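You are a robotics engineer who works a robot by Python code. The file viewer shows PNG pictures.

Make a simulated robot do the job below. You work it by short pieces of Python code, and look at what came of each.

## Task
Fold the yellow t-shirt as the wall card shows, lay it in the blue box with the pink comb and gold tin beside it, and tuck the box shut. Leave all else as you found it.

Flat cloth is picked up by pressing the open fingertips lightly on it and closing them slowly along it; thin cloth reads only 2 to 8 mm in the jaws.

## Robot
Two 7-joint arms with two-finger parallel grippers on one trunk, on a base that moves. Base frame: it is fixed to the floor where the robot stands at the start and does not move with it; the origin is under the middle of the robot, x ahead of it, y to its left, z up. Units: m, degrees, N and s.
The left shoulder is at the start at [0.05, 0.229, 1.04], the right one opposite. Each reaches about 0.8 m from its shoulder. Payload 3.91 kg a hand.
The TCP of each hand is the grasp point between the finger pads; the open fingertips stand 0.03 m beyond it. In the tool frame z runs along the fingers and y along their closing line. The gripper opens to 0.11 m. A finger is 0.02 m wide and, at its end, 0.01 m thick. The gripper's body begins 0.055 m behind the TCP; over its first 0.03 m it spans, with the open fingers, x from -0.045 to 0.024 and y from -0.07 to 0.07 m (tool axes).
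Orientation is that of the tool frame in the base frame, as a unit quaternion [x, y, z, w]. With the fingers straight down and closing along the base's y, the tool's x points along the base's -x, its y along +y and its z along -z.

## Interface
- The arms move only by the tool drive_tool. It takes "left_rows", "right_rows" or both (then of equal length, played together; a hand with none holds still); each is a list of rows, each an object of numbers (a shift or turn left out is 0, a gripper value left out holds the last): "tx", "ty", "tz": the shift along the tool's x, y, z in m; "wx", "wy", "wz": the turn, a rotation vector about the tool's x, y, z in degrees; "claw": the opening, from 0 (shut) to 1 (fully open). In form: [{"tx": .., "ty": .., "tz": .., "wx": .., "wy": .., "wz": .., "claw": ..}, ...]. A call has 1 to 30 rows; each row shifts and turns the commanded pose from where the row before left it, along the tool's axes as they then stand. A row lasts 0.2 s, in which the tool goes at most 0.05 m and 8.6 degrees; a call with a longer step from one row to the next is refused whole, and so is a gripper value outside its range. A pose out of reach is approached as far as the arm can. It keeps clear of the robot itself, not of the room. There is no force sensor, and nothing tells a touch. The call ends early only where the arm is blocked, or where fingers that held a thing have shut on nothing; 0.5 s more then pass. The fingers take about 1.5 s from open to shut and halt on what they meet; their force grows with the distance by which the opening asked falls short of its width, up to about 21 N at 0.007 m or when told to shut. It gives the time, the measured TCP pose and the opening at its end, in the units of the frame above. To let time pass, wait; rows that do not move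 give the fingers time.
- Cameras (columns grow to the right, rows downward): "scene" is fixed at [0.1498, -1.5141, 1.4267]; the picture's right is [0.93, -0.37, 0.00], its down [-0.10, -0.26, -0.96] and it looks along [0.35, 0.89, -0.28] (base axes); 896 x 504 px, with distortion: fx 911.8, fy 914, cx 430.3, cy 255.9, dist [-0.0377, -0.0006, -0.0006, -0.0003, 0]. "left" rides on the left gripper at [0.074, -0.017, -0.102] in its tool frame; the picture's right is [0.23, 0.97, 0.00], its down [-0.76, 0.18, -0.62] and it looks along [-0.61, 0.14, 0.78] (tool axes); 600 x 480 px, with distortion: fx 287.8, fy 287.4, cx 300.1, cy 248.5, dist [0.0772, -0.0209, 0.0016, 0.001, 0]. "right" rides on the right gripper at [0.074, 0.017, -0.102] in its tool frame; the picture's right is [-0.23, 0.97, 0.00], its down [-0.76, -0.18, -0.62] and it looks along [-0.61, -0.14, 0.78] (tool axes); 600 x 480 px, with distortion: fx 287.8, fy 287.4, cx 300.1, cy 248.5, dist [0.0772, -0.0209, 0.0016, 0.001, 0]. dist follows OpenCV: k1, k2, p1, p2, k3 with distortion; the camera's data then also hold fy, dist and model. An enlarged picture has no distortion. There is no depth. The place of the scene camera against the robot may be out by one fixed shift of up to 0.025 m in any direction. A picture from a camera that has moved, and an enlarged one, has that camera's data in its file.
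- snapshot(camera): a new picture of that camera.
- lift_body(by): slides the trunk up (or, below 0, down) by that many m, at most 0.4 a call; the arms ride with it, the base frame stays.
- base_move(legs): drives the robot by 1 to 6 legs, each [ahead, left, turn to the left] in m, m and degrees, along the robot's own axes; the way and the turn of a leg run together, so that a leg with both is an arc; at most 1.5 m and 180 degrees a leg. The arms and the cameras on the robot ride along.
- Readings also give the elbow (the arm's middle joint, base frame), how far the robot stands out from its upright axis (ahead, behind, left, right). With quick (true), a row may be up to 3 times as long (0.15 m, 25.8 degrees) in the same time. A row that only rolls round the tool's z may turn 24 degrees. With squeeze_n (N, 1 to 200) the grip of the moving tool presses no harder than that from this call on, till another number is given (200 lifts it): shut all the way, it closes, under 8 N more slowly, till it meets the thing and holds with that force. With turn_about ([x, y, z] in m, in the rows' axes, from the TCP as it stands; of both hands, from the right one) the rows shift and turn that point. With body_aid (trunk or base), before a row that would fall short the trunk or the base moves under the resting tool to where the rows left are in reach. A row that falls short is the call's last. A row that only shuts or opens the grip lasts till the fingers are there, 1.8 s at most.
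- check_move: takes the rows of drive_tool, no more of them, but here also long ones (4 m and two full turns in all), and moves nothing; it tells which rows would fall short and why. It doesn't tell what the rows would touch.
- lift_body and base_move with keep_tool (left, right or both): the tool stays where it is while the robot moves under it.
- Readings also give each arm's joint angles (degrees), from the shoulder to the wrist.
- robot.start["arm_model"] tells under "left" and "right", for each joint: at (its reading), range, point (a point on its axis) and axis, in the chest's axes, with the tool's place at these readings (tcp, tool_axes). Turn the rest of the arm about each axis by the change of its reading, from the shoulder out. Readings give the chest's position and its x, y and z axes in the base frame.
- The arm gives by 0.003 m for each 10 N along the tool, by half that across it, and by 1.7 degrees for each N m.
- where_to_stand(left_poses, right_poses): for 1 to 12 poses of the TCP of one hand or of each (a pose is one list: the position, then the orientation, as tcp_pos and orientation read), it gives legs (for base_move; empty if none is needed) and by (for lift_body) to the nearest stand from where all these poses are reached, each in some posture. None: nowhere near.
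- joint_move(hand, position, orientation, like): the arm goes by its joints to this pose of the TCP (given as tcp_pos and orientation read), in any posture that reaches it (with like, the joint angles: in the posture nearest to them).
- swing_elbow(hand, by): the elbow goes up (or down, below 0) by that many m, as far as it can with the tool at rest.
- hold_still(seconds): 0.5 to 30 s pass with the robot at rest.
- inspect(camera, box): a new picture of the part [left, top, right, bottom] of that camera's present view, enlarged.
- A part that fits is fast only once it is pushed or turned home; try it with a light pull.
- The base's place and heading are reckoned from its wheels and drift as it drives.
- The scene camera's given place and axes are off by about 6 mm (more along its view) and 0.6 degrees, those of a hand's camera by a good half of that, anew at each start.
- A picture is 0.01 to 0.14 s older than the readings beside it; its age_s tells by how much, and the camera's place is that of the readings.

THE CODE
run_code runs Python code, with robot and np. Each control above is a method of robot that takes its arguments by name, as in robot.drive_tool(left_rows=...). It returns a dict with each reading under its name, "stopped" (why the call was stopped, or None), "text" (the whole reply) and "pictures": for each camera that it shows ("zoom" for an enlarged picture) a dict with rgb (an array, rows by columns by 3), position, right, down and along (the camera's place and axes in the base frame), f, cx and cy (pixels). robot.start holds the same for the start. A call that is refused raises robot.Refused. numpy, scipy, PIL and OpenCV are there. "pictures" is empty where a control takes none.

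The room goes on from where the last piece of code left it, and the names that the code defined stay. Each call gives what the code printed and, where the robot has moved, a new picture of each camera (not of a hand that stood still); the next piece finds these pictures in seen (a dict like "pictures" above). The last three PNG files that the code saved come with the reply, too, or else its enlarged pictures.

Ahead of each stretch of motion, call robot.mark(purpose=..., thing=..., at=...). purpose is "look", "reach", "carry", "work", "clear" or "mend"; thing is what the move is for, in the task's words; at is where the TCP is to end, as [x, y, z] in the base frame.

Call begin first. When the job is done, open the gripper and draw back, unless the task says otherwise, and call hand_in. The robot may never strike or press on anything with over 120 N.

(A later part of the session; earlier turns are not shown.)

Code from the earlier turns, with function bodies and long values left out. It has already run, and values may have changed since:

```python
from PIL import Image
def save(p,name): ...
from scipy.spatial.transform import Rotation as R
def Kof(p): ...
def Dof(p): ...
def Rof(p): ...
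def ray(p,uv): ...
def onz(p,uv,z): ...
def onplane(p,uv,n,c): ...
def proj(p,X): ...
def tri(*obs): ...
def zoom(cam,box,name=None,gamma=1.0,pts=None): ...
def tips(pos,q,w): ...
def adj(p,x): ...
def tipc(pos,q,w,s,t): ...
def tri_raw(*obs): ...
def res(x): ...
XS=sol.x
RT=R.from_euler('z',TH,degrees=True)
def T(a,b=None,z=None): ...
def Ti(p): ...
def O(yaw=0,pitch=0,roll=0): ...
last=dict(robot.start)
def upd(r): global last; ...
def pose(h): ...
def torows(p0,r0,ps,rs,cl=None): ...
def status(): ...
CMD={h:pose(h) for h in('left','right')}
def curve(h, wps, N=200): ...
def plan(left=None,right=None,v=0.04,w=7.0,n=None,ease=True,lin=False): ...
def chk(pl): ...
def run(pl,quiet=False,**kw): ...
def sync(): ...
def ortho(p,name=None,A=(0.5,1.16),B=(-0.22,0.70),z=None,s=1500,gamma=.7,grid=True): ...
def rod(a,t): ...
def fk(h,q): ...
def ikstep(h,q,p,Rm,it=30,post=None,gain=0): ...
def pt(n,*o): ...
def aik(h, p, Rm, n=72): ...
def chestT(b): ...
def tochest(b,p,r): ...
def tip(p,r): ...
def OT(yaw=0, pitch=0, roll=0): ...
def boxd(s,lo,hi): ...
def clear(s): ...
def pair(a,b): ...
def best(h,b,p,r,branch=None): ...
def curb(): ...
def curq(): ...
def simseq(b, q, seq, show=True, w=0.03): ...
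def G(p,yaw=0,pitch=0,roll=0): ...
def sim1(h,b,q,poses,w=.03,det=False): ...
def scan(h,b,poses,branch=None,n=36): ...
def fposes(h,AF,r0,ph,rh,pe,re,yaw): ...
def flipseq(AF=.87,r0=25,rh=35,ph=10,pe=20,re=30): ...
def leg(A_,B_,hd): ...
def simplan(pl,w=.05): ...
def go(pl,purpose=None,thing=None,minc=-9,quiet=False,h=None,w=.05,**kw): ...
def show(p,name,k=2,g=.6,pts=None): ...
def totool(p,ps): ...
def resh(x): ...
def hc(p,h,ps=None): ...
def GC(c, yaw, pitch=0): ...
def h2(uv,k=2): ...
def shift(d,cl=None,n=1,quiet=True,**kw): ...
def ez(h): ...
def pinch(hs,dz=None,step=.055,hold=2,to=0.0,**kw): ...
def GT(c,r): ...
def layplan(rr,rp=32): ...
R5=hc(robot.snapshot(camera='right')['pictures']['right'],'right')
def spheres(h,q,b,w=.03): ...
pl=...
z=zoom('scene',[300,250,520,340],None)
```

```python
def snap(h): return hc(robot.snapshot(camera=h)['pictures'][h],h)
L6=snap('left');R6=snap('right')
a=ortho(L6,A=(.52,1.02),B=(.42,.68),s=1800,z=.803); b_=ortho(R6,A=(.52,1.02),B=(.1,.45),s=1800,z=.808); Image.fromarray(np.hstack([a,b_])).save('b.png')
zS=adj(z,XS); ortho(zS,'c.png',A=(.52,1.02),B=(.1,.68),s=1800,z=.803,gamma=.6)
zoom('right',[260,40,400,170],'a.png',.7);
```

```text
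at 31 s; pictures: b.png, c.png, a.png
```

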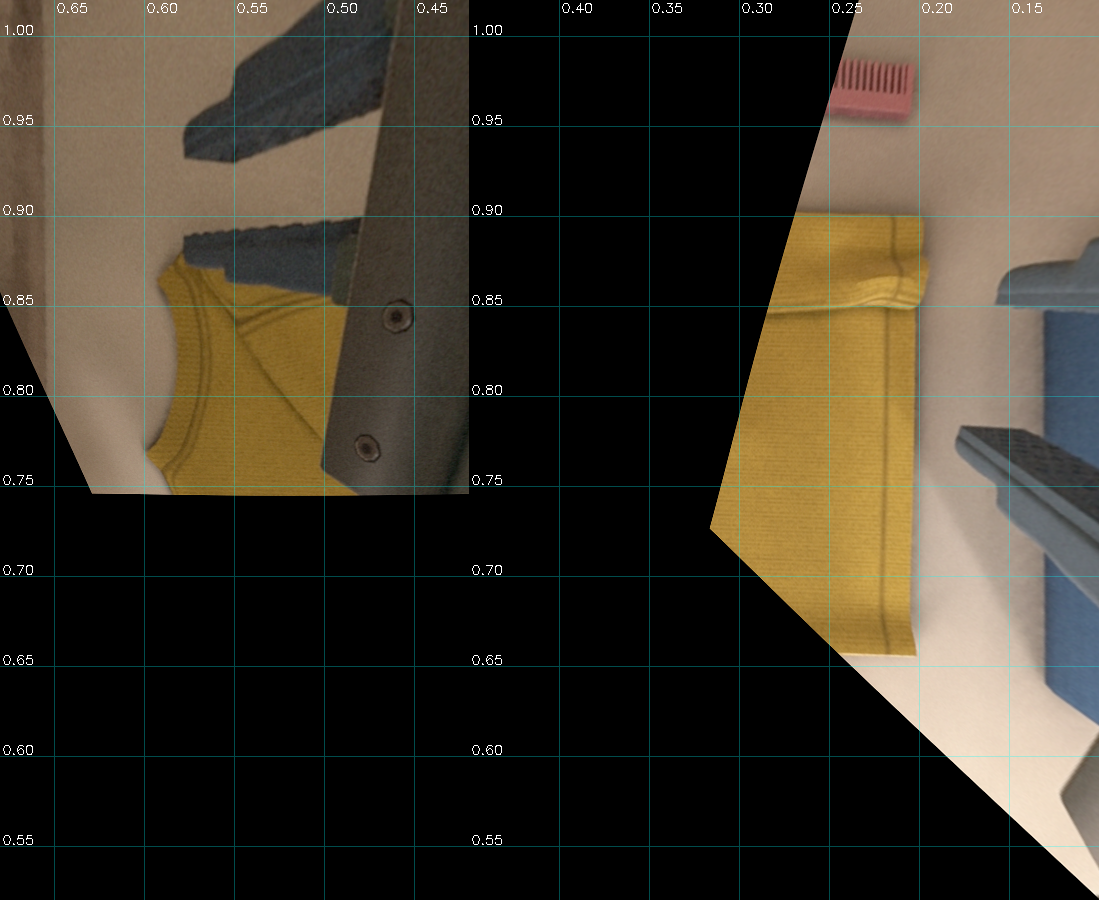

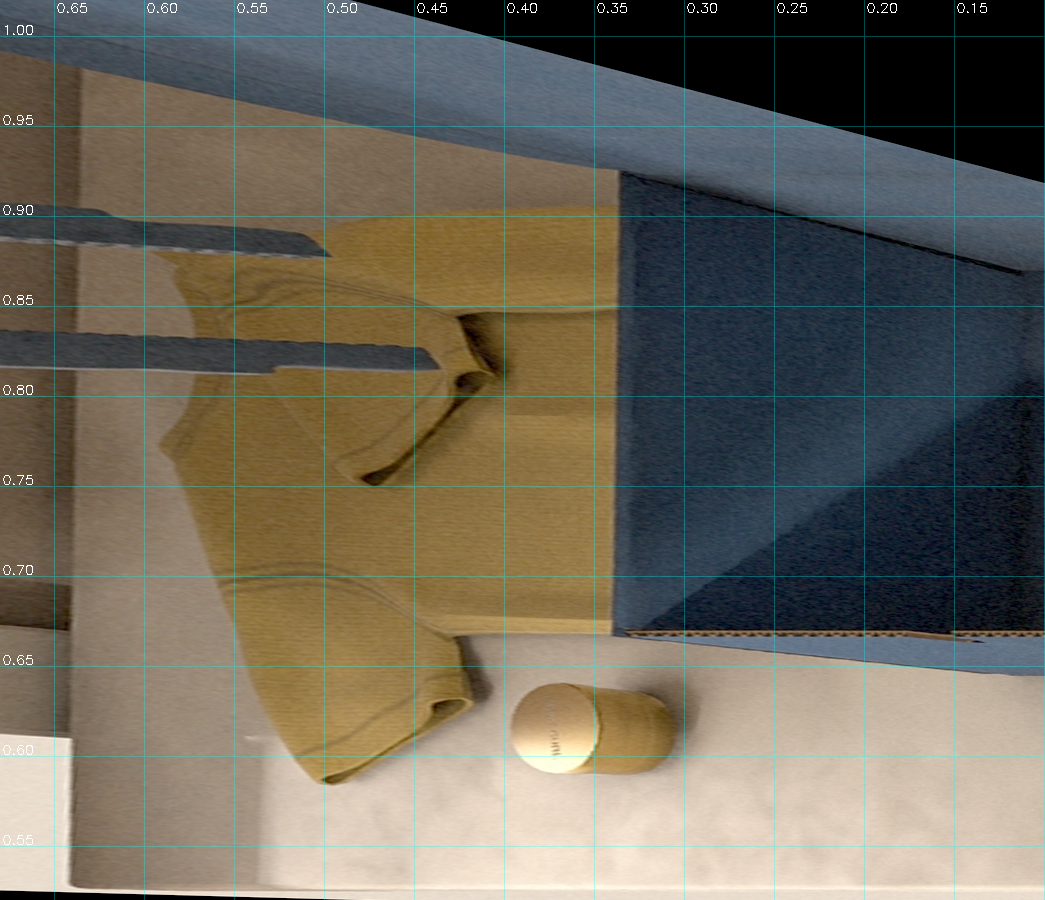

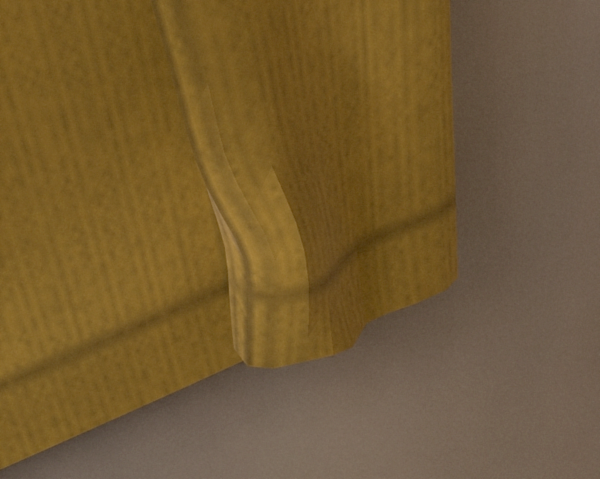

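```python
pl=plan(left=[G((.72,.53,.89),-90,8,22)+(.37,),GC((.598,.495,.835),-90,-18)+(.37,)],right=[G((.73,.217,.885),-90,10,-5)+(.35,),GC((.668,.216,.838),-90)+(.35,)],v=.04)
go(pl,'reach','yellow t-shirt',minc=.015,w=.04)
L7=snap('left');R7=snap('right')
a=ortho(L7,A=(.52,.95),B=(.38,.66),s=2200,z=.802); b_=ortho(R7,A=(.52,.95),B=(.15,.33),s=2200,z=.808); Image.fromarray(np.hstack([a,b_])).save('b.png')
z=zoom('scene',[300,250,520,340],None); show(z,'a.png',2,.6)
```

```text
sim {'lwall': 0.022} {'left': ([104, 49, -122, 109, 78, -79, -46], [0.37, 0.6, 1.16]), 'right': ([101, 11, -114, 93, -80, 68, 5], [0.67, -0.06, 1.17])}
10 rows: every row is in reach
left err mm [-0.3  1.   0.7] deg 0.1
right err mm [-0.3  0.5  0.2] deg 0.4
left tcp [0.5977 0.4953 0.867 ] z [-0.    0.31 -0.95] y [ 1. -0. -0.] w 0.0408 elb [0.375 0.595 1.172] q [106.8, 48.2, -125.2, 109.2, 79.5, -77.3, -45.8]
right tcp [0.6677 0.2165 0.8682] z [-0. -0. -1.] y [ 1. -0. -0.] w 0.0396 elb [ 0.673 -0.061  1.171] q [101.0, 10.3, -114.6, 92.8, -79.3, 67.5, 5.4]
t 33.0 base [0.2589 0.0882] 4.5 chest z 1.1202 out [0.5, 0.3, 0.52, 0.33] stopped None
at 33 s; pictures: scene, right, left, b.png, a.png
```

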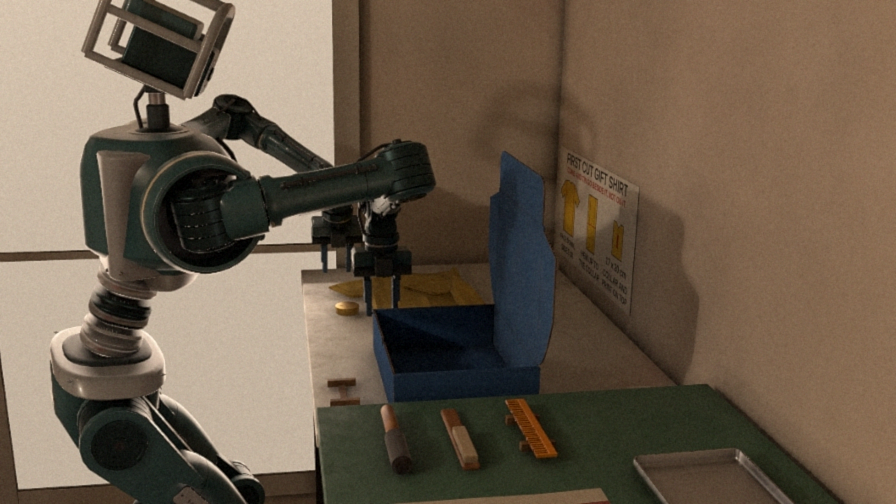

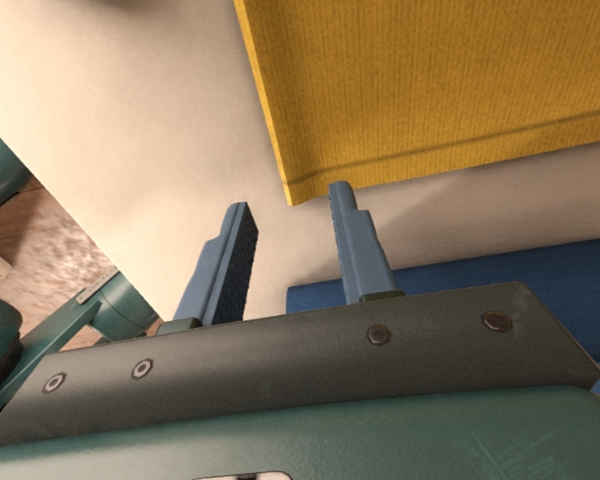

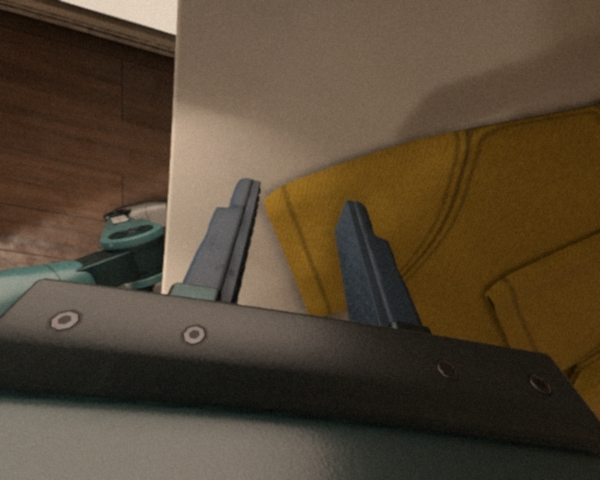

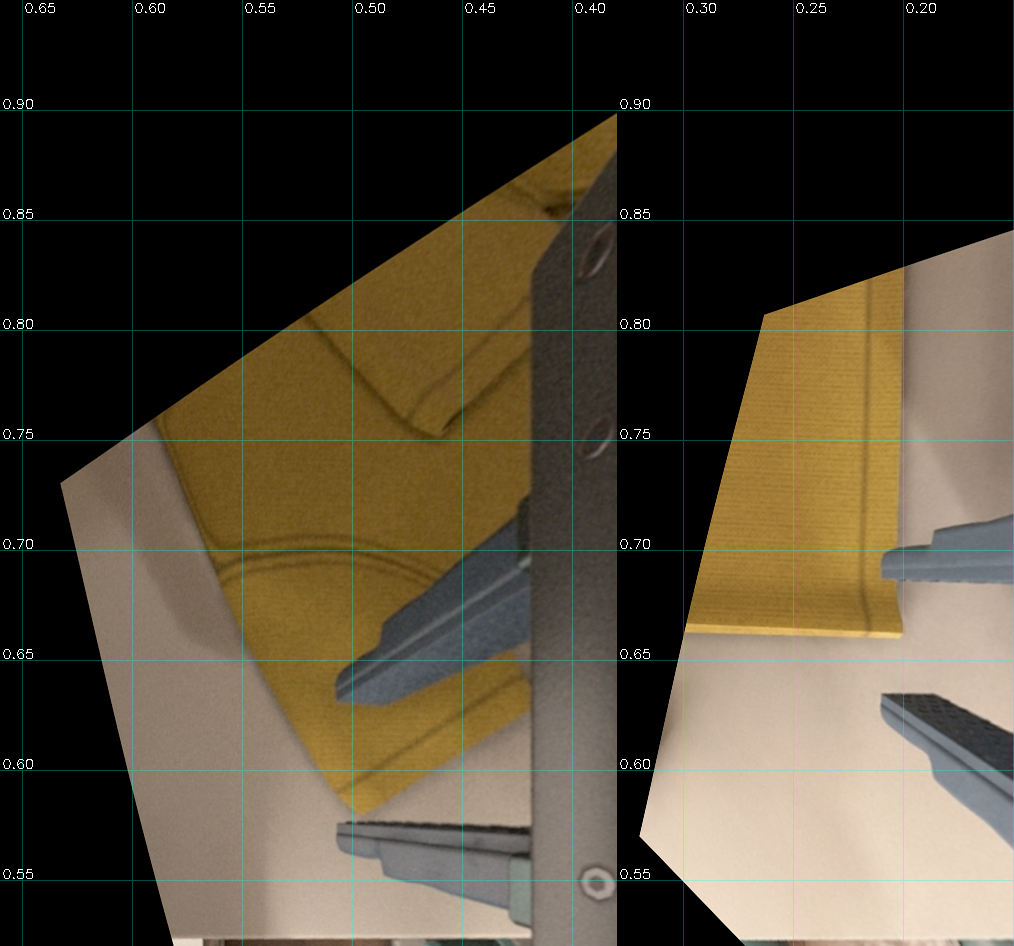

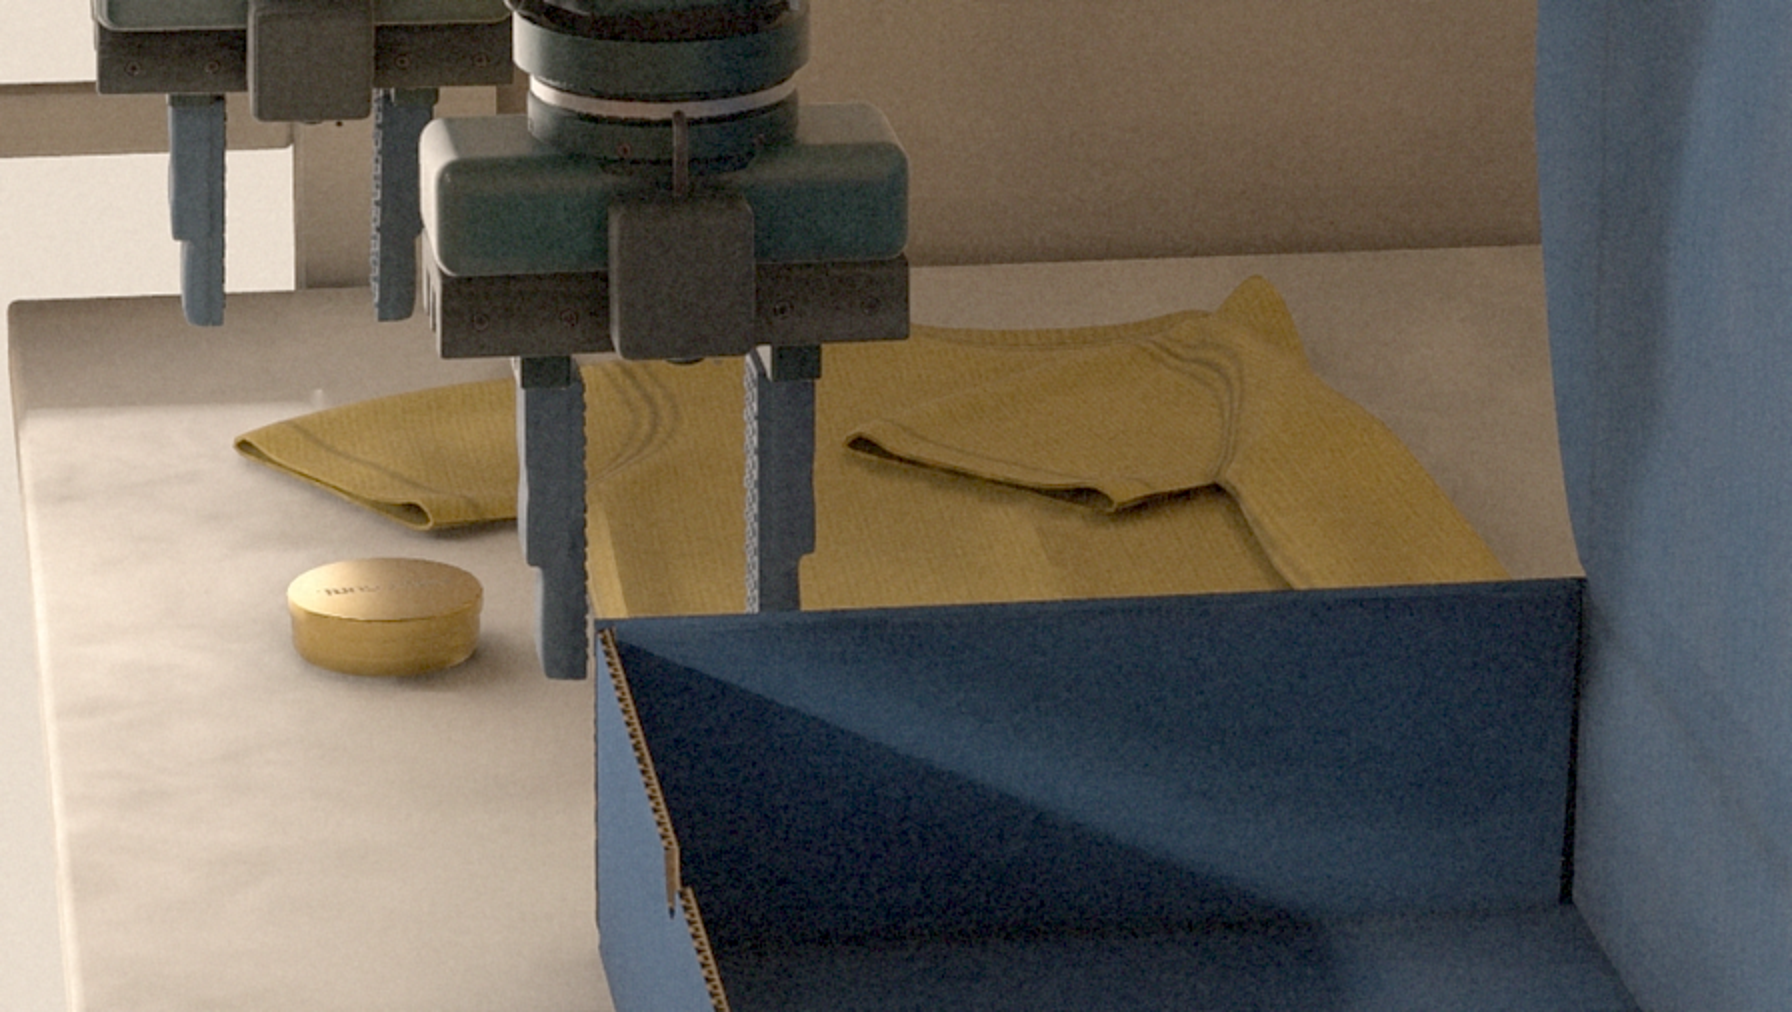

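```python
def pinch(hs,slide=None,dz=None,step=.05,hold=1,to=0.0,**kw):
    pl={}; c0={h:last[h+'_gripper_width']/.11 for h in hs}; n=int(np.ceil((max(c0.values())-to)/step))
    for h in hs:
        p,r=CMD[h]; sl=T((slide or {}).get(h,(0,0,0)))
        ps=[p+np.array([0,0,(dz or {}).get(h,0)])+sl*min(1,(i+1)/n) for i in range(n+hold)]; rs=[r]*(n+hold)
        cl=[c0[h]+(to-c0[h])*min(1,(i+1)/n) for i in range(n+hold)]
        pl[h]=(torows(p,r,ps,rs,cl),ps,rs)
    return run(pl,**kw)
pl=plan(left=[GC((.594,.489,.7975),-90,-20)],right=[GC((.671,.213,.803),-90)],v=.015)
go(pl,'reach','yellow t-shirt',quiet=True)
dz={h:float(np.clip(ez(h)-(.0028 if h=='left' else .0022),-.003,.003)) for h in CMD}; print(dz)
robot.mark(purpose='work',thing='yellow t-shirt',at=CMD['right'][0].tolist())
pinch(['left','right'],slide={'left':(.016,0,0),'right':(.016,0,0)},dz=dz)
zr=zoom('right',[195,110,395,270],'a.png',.6); zl=zoom('left',[195,110,395,270],'b.png',.45)
```

```text
sim {'lwall': 0.026, 'rbox': 0.043} {'left': ([102, 45, -127, 109, 74, -75, -40], [0.39, 0.59, 1.16]), 'right': ([98, 10, -117, 92, -83, 64, 5], [0.68, -0.06, 1.15])}
5 rows: every row is in reach
left err mm [0.6 0.8 2.5] deg 0.5
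right err mm [-0.3  0.6  1.7] deg 0.3
{'left': -0.00026895991350825736, 'right': -0.0005000000000000763}
left err mm [0.4 0.6 2.6] deg 0.5
right err mm [-0.8  0.2  2.4] deg 0.2
left tcp [0.6104 0.4878 0.8311] z [ 0.01  0.35 -0.94] y [1.   0.   0.01] w 0.0036 elb [0.398 0.586 1.145] q [98.9, 44.3, -122.6, 105.3, 73.9, -77.1, -42.4]
right tcp [0.6862 0.2132 0.8349] z [ 0.  0. -1.] y [ 1. -0.  0.] w 0.0048 elb [ 0.676 -0.061  1.148] q [97.0, 10.3, -116.6, 88.5, -81.8, 65.0, 2.3]
t 36.4 base [0.2589 0.0882] 4.5 chest z 1.1198 out [0.51, 0.3, 0.5, 0.33] stopped None
at 36 s; pictures: scene, right, left, a.png, b.png
```

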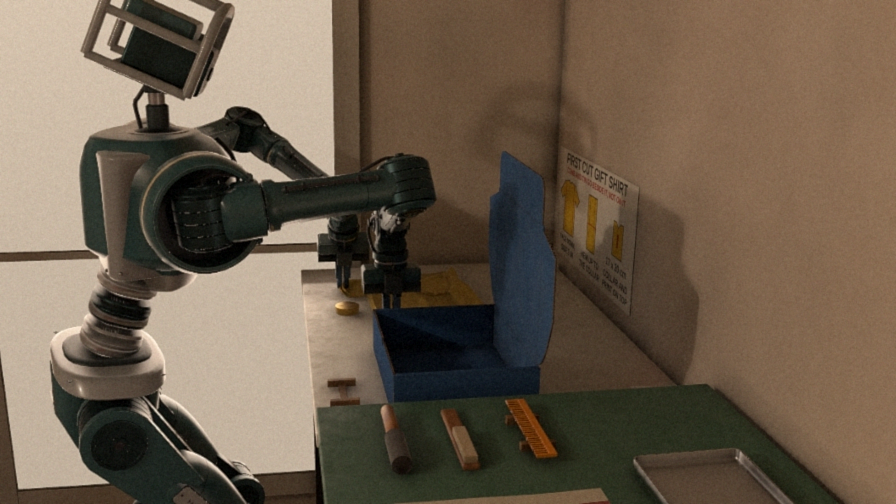

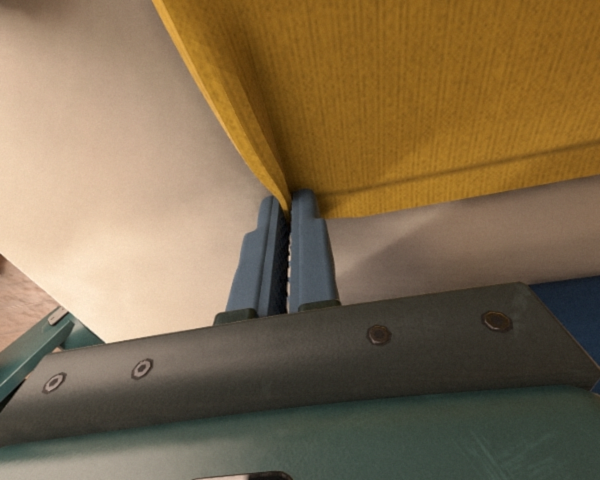

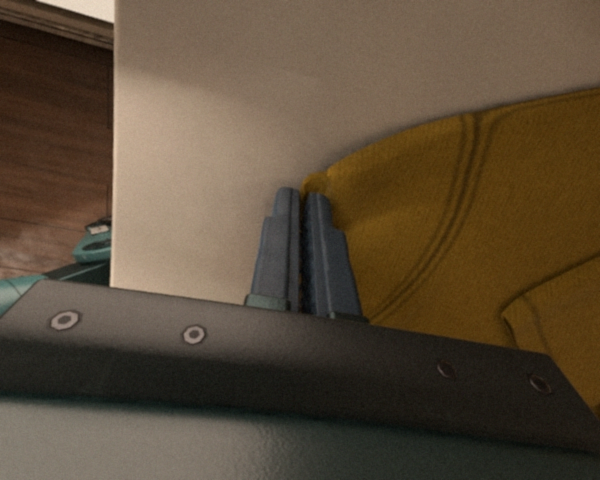

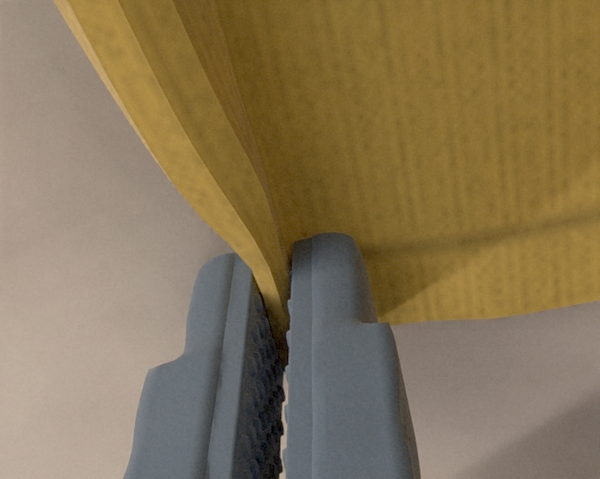

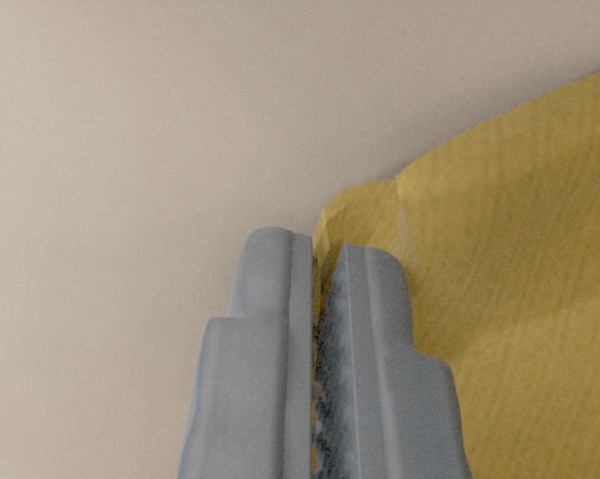

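```python
def arc(c,r,z0,deg,k=1): a=np.radians(deg); return c-r*np.cos(a),z0+k*r*np.sin(a)
lw=[];rw=[]
for deg,k,pi in((30,.92,2),(60,.92,5),(90,.92,9),(120,.92,12),(148,.9,15)):
    a,z_=arc(.735,.12,.803,deg,k); lw.append(G((a,.497,z_),-90,pi,20))
    a,z_=arc(.731,.042,.806,deg,1.0); rw.append(G((a,.214,z_+.002),-90,0,0))
lw.append(G((.846,.497,.824),-90,14,18)); rw.append(G((.768,.214,.821),-90,0,0))
pl=plan(left=lw,right=rw,v=.027); go(pl,'work','yellow t-shirt',minc=.012,w=.004)
z=zoom('scene',[300,250,520,340],None); show(z,'a.png',2,.6)
L8=snap('left');R8=snap('right')
a=ortho(L8,A=(.62,.98),B=(.40,.66),s=2200,z=.804); b_=ortho(R8,A=(.62,.98),B=(.15,.35),s=2200,z=.809); Image.fromarray(np.hstack([a,b_])).save('b.png')
```

```text
sim {'lwall': 0.033, 'rlid': 0.034, 'rbox': 0.045} {'left': ([89, 15, -112, 46, 83, -65, -68], [0.51, 0.47, 1.11]), 'right': ([95, 9, -114, 71, -77, 70, -15], [0.68, -0.05, 1.14])}
15 rows: every row is in reach
left err mm [0.3 0.7 0.2] deg 0.4
right err mm [-0.5 -0.1  0.4] deg 0.3
left tcp [0.8394 0.4884 0.8519] z [ 0.23  0.32 -0.92] y [0.97 0.   0.24] w 0.0024 elb [0.508 0.471 1.104] q [88.4, 14.9, -110.2, 46.0, 80.6, -66.4, -67.5]
right tcp [0.7675 0.2139 0.8514] z [ 0.  0. -1.] y [ 1. -0.  0.] w 0.0044 elb [ 0.676 -0.056  1.138] q [94.9, 9.6, -113.5, 70.9, -77.4, 70.2, -14.5]
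t 39.9 base [0.2589 0.0882] 4.5 chest z 1.1194 out [0.72, 0.3, 0.36, 0.33] stopped None
at 40 s; pictures: scene, right, left, a.png, b.png
```

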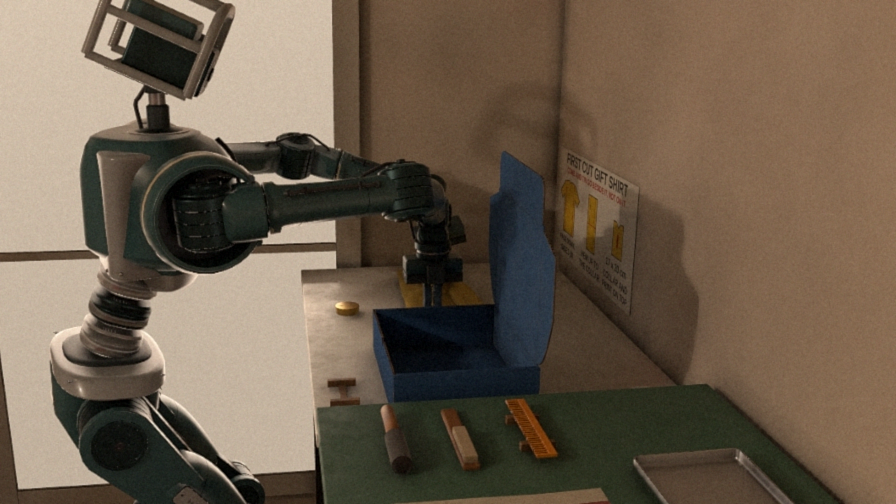

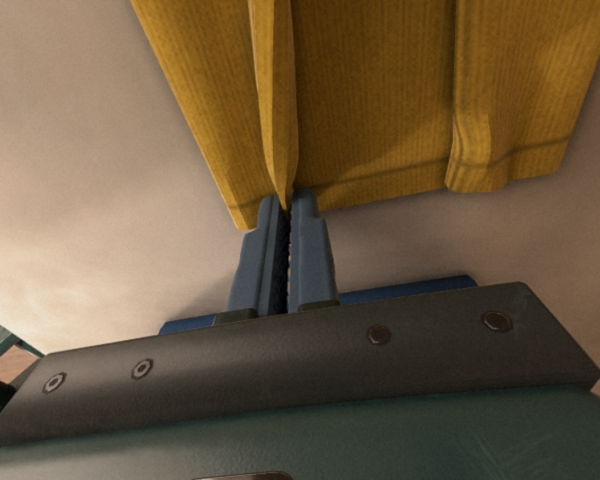

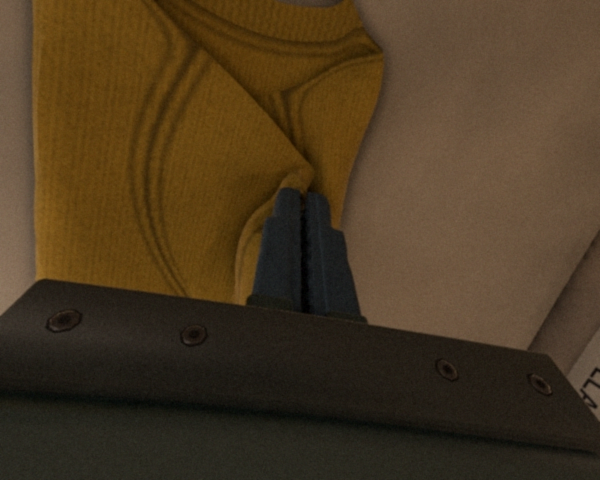

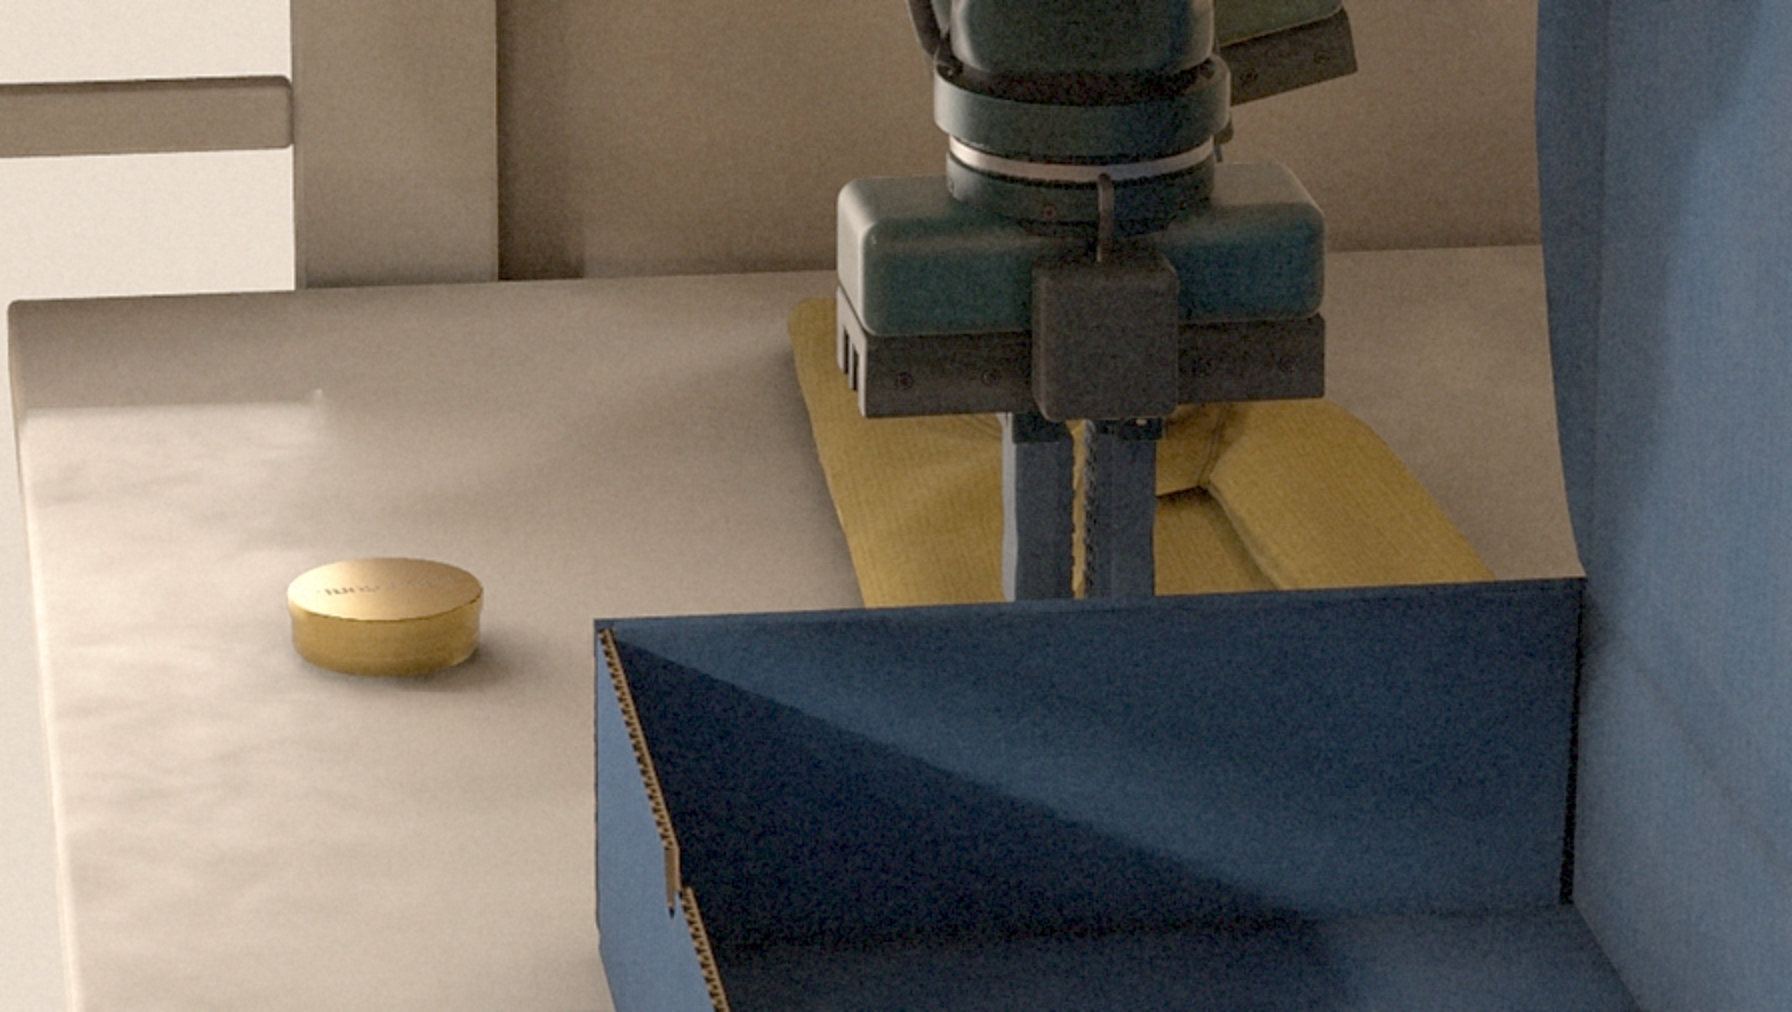

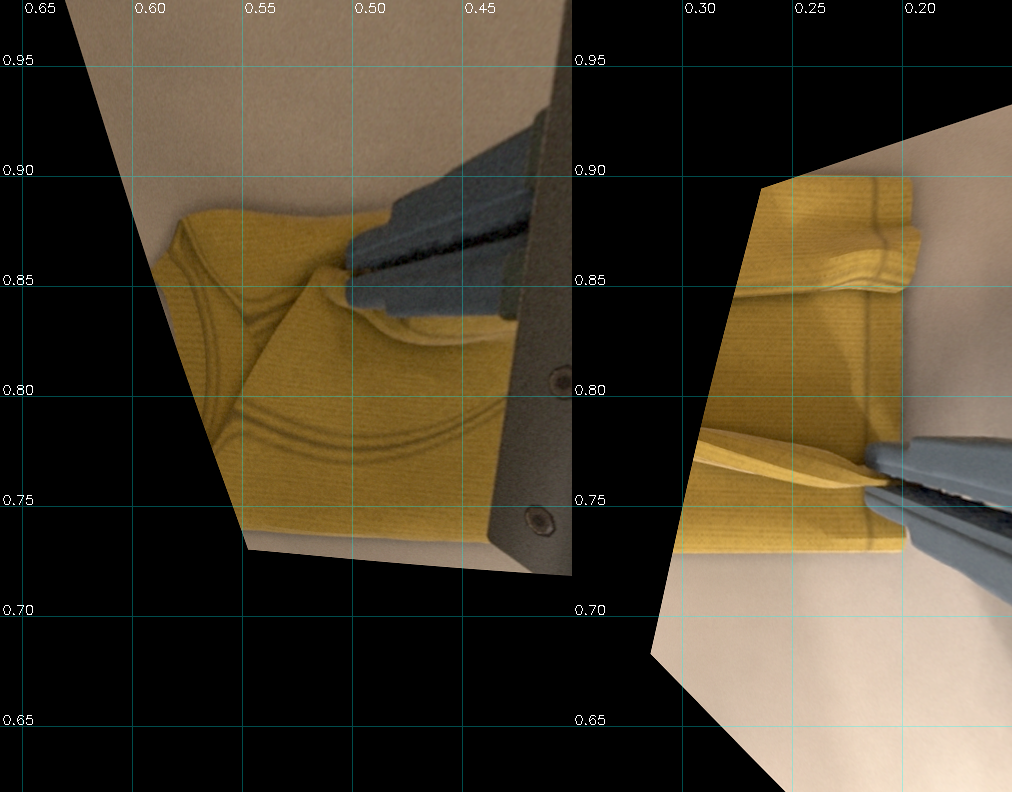

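```python
pl=plan(left=[G((.846,.497,.819),-90,14,16),G((.854,.497,.818),-90,14,16)+(.2,),G((.866,.497,.817),-90,16,15),G((.884,.497,.817),-90,20,14),G((.88,.51,.86),-90,20,14)],
        right=[G((.769,.214,.817),-90),G((.777,.214,.8165),-90)+(.2,),G((.79,.214,.8155),-90),G((.808,.214,.8155),-90,5,-4),G((.80,.214,.865),-90,8,-4)],v=.013)
go(pl,'clear','yellow t-shirt',minc=.012,w=.022)
z=zoom('scene',[340,250,520,340],None); show(z,'a.png',2,.6)
L8=snap('left');R8=snap('right')
a=ortho(L8,A=(.62,.98),B=(.40,.66),s=2200,z=.804); b_=ortho(R8,A=(.62,.98),B=(.15,.35),s=2200,z=.809); Image.fromarray(np.hstack([a,b_])).save('b.png')
```

```text
sim {'rlid': 0.012, 'rbox': 0.049} {'left': ([89, 14, -106, 38, 84, -62, -76], [0.51, 0.47, 1.11]), 'right': ([100, 7, -115, 68, -80, 74, -13], [0.67, -0.04, 1.17])}
10 rows: every row is in reach
left err mm [0.7 0.9 1. ] deg 0.1
right err mm [ 0.6 -0.2  1.3] deg 0.4
left tcp [0.8708 0.5036 0.8884] z [ 0.33  0.24 -0.91] y [0.94 0.   0.34] w 0.0216 elb [0.512 0.466 1.112] q [89.7, 13.9, -107.1, 37.8, 85.4, -61.9, -75.9]
right tcp [0.7965 0.2159 0.8959] z [ 0.13 -0.07 -0.99] y [0.99 0.   0.13] w 0.0216 elb [ 0.67  -0.042  1.166] q [100.0, 6.6, -114.4, 67.7, -80.1, 74.9, -14.0]
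t 42.5 base [0.2589 0.0882] 4.5 chest z 1.1198 out [0.74, 0.3, 0.35, 0.32] stopped None
at 42 s; pictures: scene, right, left, a.png, b.png
```

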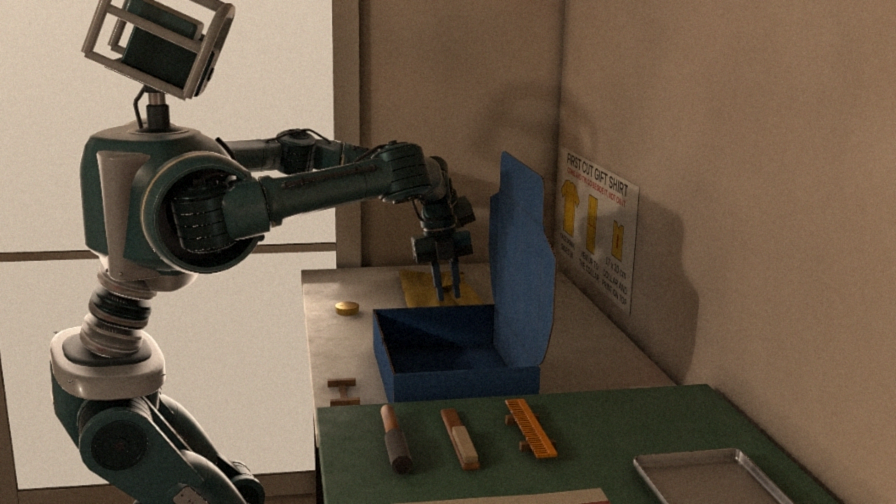

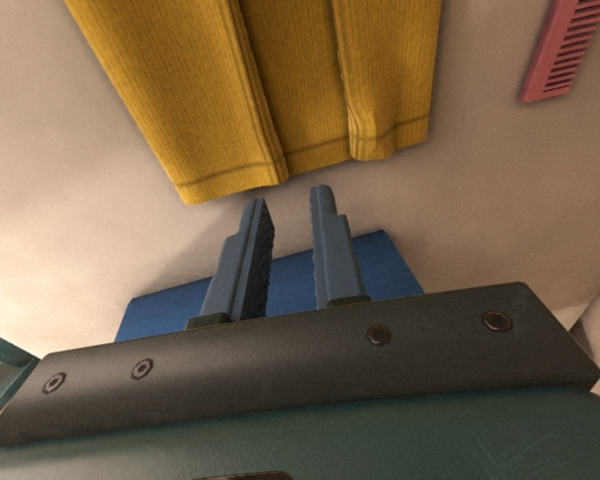

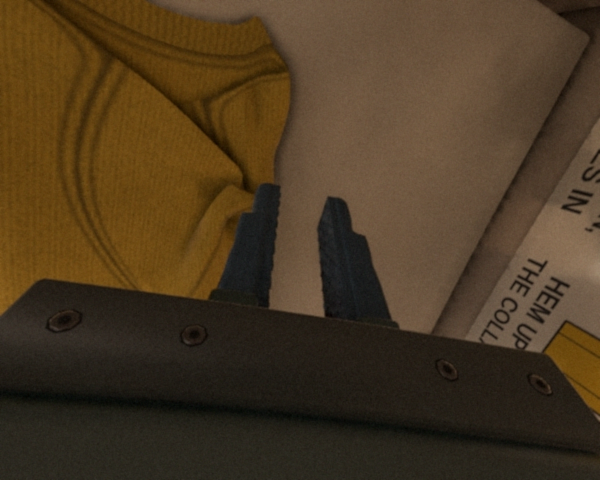

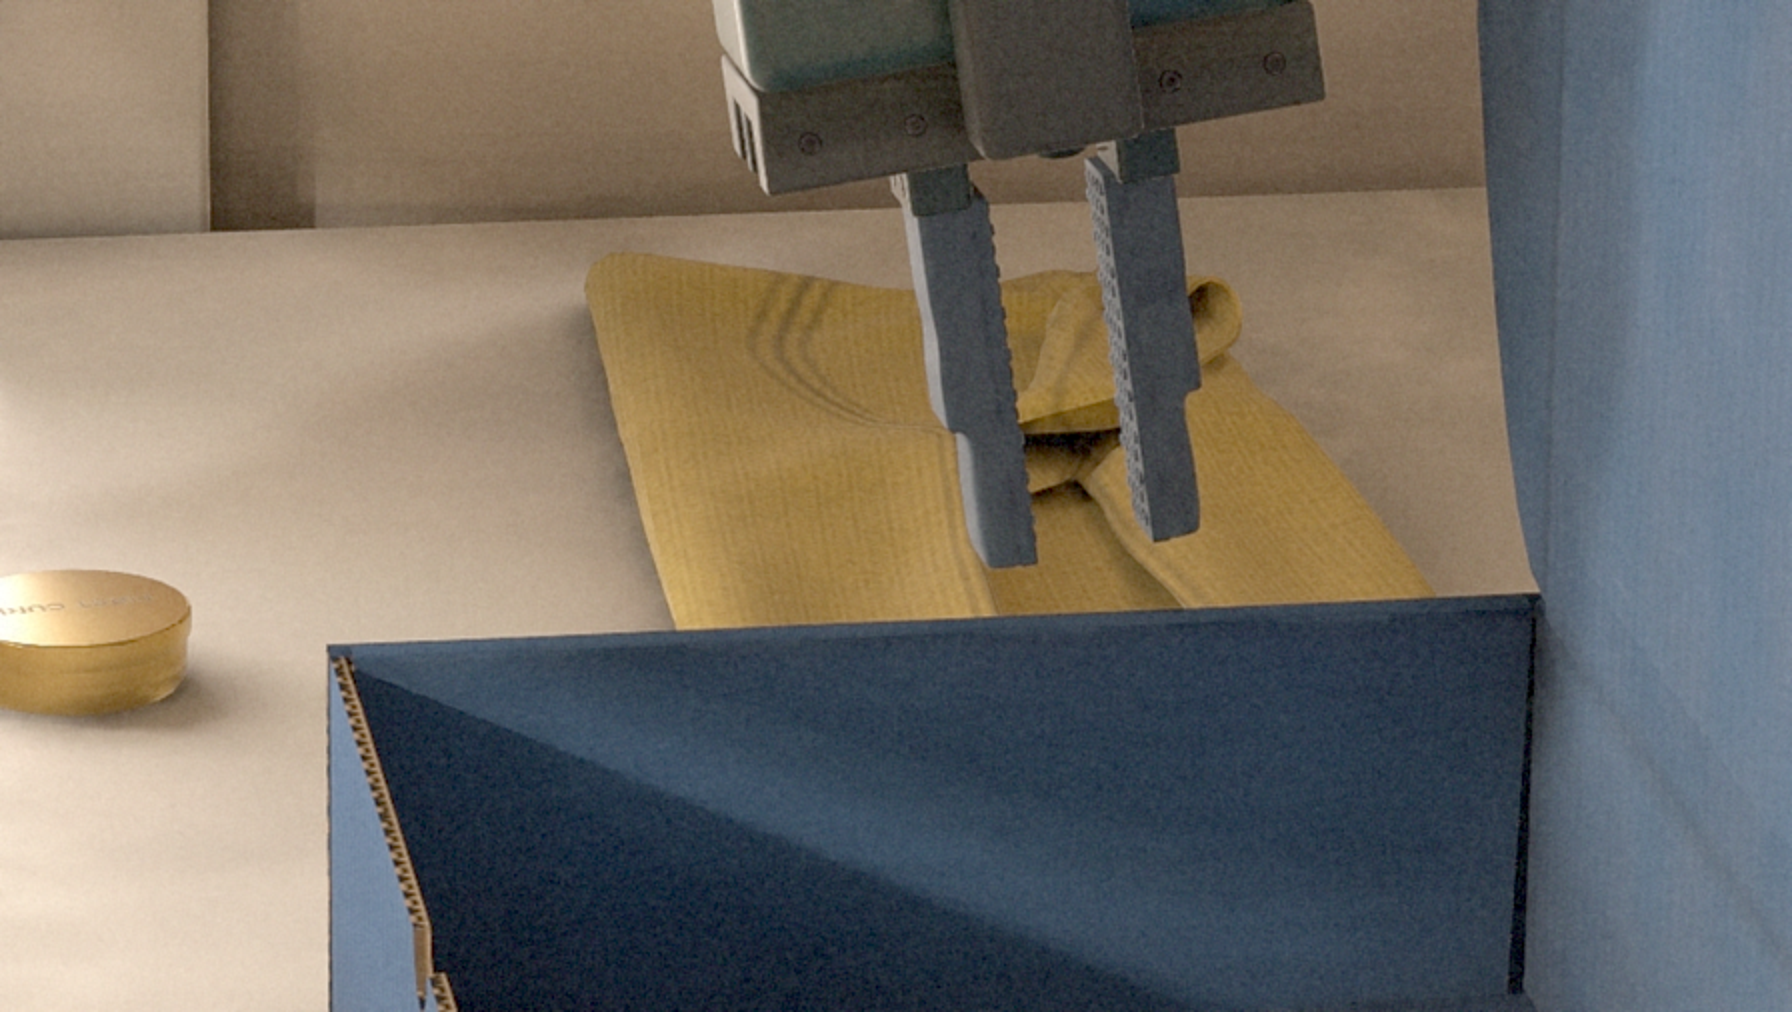

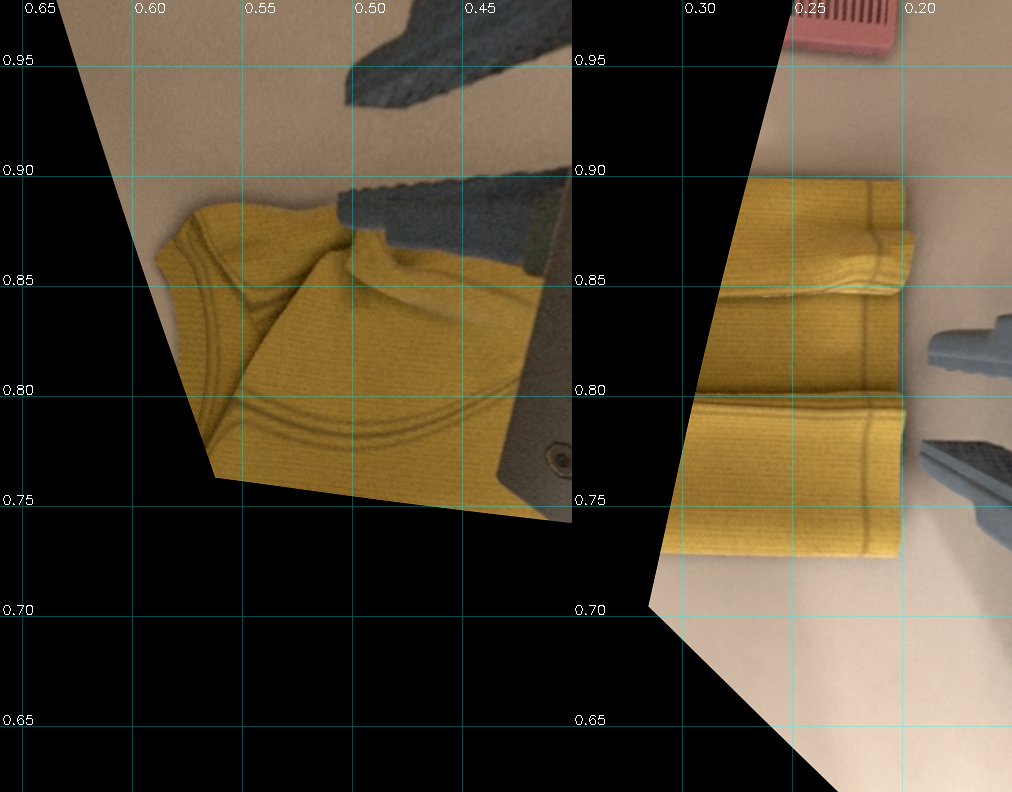

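```python
def OL(yaw,lean,roll=0):
    # closing line at 'yaw' (0 = along B); lean about it, fingers pointing to the +A side; then roll about A (fingers to +B)
    y=(yaw+180)%360-180; pi=lean if abs(y)<=90 else -lean
    return RT*R.from_euler('x',roll,degrees=True)*RT.inv()*O(yaw,pi)
def GL(c,yaw,lean,roll=0):
    r=OL(yaw,lean,roll); M=(RT.inv()*r).as_matrix(); k=np.sign(-M[2,0])*min(1,abs(lean)/8)
    return np.array(c,float)-M@np.array([k*.009,0,.03]),r
def hemseq(yl=-10,yr=-195,ll=42,lr=27,rl=15,rr=25,le=25):
  return [('via',dict(left=GL((.72,.40,.90),-50,30),right=GL((.82,.215,.88),(yr-90)/2,15))),
    ('pre',dict(left=GL((.745,.213,.85),yl,ll),right=GL((.875,.213,.85),yr,lr))),
    ('pinch',dict(left=GL((.745,.213,.8),yl,ll),right=GL((.875,.213,.805),yr,lr))),
    ('a45',dict(left=GL((.745,.28,.92),yl,ll),right=GL((.875,.28,.925),yr,lr))),
    ('a90',dict(left=GL((.745,.40,.96),yl,ll,rl/2),right=GL((.875,.40,.965),yr,le,rr/2))),
    ('end',dict(left=GL((.745,.555,.825),yl,ll,rl),right=GL((.875,.555,.83),yr,le,rr))),
    ('sweep',dict(left=GL((.745,.585,.825),yl,ll,rl),right=GL((.875,.585,.83),yr,le,rr)))]
def simbase(b0,b1,q):
    q=dict(q); M,o=chestT(b0); W={}
    for h in q: p,Rm=fk(h,q[h])[:2]; W[h]=(M@p+o,RT*R.from_matrix(M@Rm))
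    em=0
    for u in np.linspace(0,1,12):
        b=tuple(np.array(b0)*(1-u)+np.array(b1)*u)
        for h in q: q[h],e=ikstep(h,q[h],*tochest(b,*W[h])); em=max(em,e)
    return q,em
b0=curb(); print(b0)
for b1 in((.31,.16,35,1.12),(.33,.15,42,1.12)):
    sq=hemseq(); q,_=simseq(b0,curq(),sq[:2],show=b1[2]==35); q,em=simbase(b0,b1,q); print(b1,em); simseq(b1,q,sq[2:])
```

```text
(np.float64(0.25650640987595996), np.float64(0.08832350588912334), 17.3, np.float64(1.1198))
via {'lwall': 0.023, 'rlid': 0.002} {}
     left [ 91  49 -96  94 104 -58 -27] elb [0.38 0.6  1.12]
     right [ 102   15 -114   75  -82   61   39] elb [ 0.68 -0.08  1.18]
pre {'lwall': 0.025, 'lbox': 0.042, 'rlid': -0.018} {}
     left [  82   23 -100  108   38  -62   73] elb [0.48 0.51 1.08]
     right [ 100    1 -125   60  -92   66   95] elb [ 0.66 -0.01  1.16]
(0.31, 0.16, 35, 1.12) 1.312660446197589e-07
pinch {'lbox': 0.024, 'ltable': 0.03, 'rlid': -0.018, 'rbox': 0.028} {}
     left [  75   -5 -105   96   32  -62   75] elb [0.49 0.51 1.03]
     right [ 111   35 -141  105 -110   62  126] elb [0.78 0.01 1.2 ]
a45 {'lbox': 0.042, 'rlid': -0.006} {}
     left [ 89   7 -94 107  50 -64  66] elb [0.46 0.57 1.11]
     right [ 121   29 -131   98  -92   73  114] elb [0.76 0.03 1.25]
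a90 {'lwall': -0.004} {}
     left [ 96  22 -94 109  60 -62  49] elb [0.4  0.62 1.15]
     right [ 116   19 -122   81  -86   68  112] elb [0.75 0.09 1.24]
end {'lwall': -0.037} {}
     left [  84   34 -105   96   47  -43   34] elb [0.35 0.66 1.09]
     right [  90   -5 -121   40  -90   51  109] elb [0.71 0.21 1.11]
sweep {'lwall': -0.042} {}
     left [  85   36 -106   93   52  -39   28] elb [0.34 0.66 1.09]
     right [  82  -20 -116    8  -85   54   90] elb [0.64 0.26 1.07]
(0.33, 0.15, 42, 1.12) 2.214033667685795e-07
pinch {'lbox': 0.024, 'ltable': 0.03, 'rlid': -0.018, 'rbox': 0.028} {}
     left [  74   -9 -106   96   32  -60   72] elb [0.47 0.5  1.03]
     right [ 114   43 -145  114 -113   65  133] elb [0.82 0.01 1.2 ]
a45 {'lbox': 0.042, 'rlid': -0.006} {}
     left [ 89   3 -95 107  51 -62  62] elb [0.45 0.56 1.11]
     right [ 125   36 -135  107  -93   75  121] elb [0.8  0.03 1.26]
a90 {'lwall': 0.011, 'rlid': 0.045} {}
     left [ 96  17 -94 107  61 -60  45] elb [0.39 0.61 1.15]
     right [ 121   26 -125   91  -88   69  119] elb [0.79 0.09 1.25]
end {'lwall': -0.016, 'rlid': 0.042} {}
     left [  84   28 -105   93   51  -40   28] elb [0.34 0.64 1.09]
     right [  95    5 -124   56  -95   50  123] elb [0.76 0.21 1.14]
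sweep {'lwall': -0.02} {}
     left [  85   29 -106   89   57  -37   22] elb [0.33 0.64 1.09]
     right [  92   -2 -122   43  -92   52  115] elb [0.73 0.24 1.12]
at 42 s; pictures: none, as the robot has not moved
```

```python
def handsph(h,g,w=.04):
    p,r=g; Rc=(RT.inv()*r).as_matrix(); sg=-1 if h=='left' else 1
    hp=[(0,0,-.19,.04),(0,0,-.15,.035),(0,0,-.12,.035),(.078,sg*.017,-.108,.026),(.05,sg*.01,-.125,.015)]
    for x in(-.013,.013):
        for y in(-.06,-.04,-.02,0,.02,.04,.06):
            for z in(-.066,-.085,-.104): hp.append((x,y,z,.012))
    for y in(-.012,.012):
        for z in(-.066,-.09): hp.append((-.034,y,z,.012))
    for s in(-1,1):
        for z in(-.04,-.02,0,.02): hp.append((0,s*(w/2+.006),z,.01))
    hp=np.array(hp); return np.c_[p+hp[:,:3]@Rc.T,hp[:,3]]
out=[]
for yr in(-200,-190,-180,-170,-160,-40,-30,-20,-10):
  for lr in(10,20,30,35,40,45):
    for ar in(.87,.882):
      sr=handsph('right',GL((ar,.217,.805),yr,lr)); c=clear(sr)
      bl=max((min(pair(sr,handsph('left',GL((.745,.217,.8),yl,ll)))-.005,clear(handsph('left',GL((.745,.217,.8),yl,ll)))['box']),yl,ll) for yl in(-20,-10,0,10) for ll in(30,38,45))
      out.append((round(float(min(c['lid'],c['box'],bl[0])),3),yr,lr,ar,round(float(c['lid']),3),round(float(c['box']),3),np.round(bl,3)))
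out.sort(key=lambda x:-x[0])
for o in out[:16]: print(o)
```

```text
(0.033, -40, 40, 0.882, 0.038, 0.061, array([  0.033, -20.   ,  45.   ]))
(0.03, -40, 35, 0.882, 0.03, 0.058, array([  0.034, -20.   ,  45.   ]))
(0.029, -40, 35, 0.87, 0.035, 0.058, array([  0.029, -10.   ,  45.   ]))
(0.029, -40, 45, 0.882, 0.047, 0.062, array([  0.029, -10.   ,  45.   ]))
(0.027, -40, 30, 0.87, 0.027, 0.054, array([  0.029, -10.   ,  45.   ]))
(0.027, -30, 35, 0.882, 0.027, 0.047, array([  0.028, -10.   ,  45.   ]))
(0.027, -30, 45, 0.882, 0.043, 0.054, array([  0.027, -10.   ,  45.   ]))
(0.025, -40, 40, 0.87, 0.044, 0.061, array([  0.025, -10.   ,  45.   ]))
(0.025, -30, 40, 0.882, 0.034, 0.05, array([  0.025, -10.   ,  45.   ]))
(0.023, -40, 30, 0.882, 0.023, 0.054, array([  0.038, -20.   ,  45.   ]))
(0.021, -30, 30, 0.87, 0.025, 0.044, array([  0.021, -10.   ,  45.   ]))
(0.021, -30, 30, 0.882, 0.021, 0.044, array([  0.029, -10.   ,  45.   ]))
(0.019, -40, 45, 0.87, 0.053, 0.062, array([ 0.019,  0.   , 45.   ]))
(0.019, -30, 35, 0.87, 0.032, 0.047, array([ 0.019,  0.   , 45.   ]))
(0.019, -30, 40, 0.87, 0.041, 0.05, array([ 0.019,  0.   , 45.   ]))
(0.019, -30, 45, 0.87, 0.05, 0.054, array([ 0.019,  0.   , 45.   ]))
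at 42 s; pictures: none, as the robot has not moved
```

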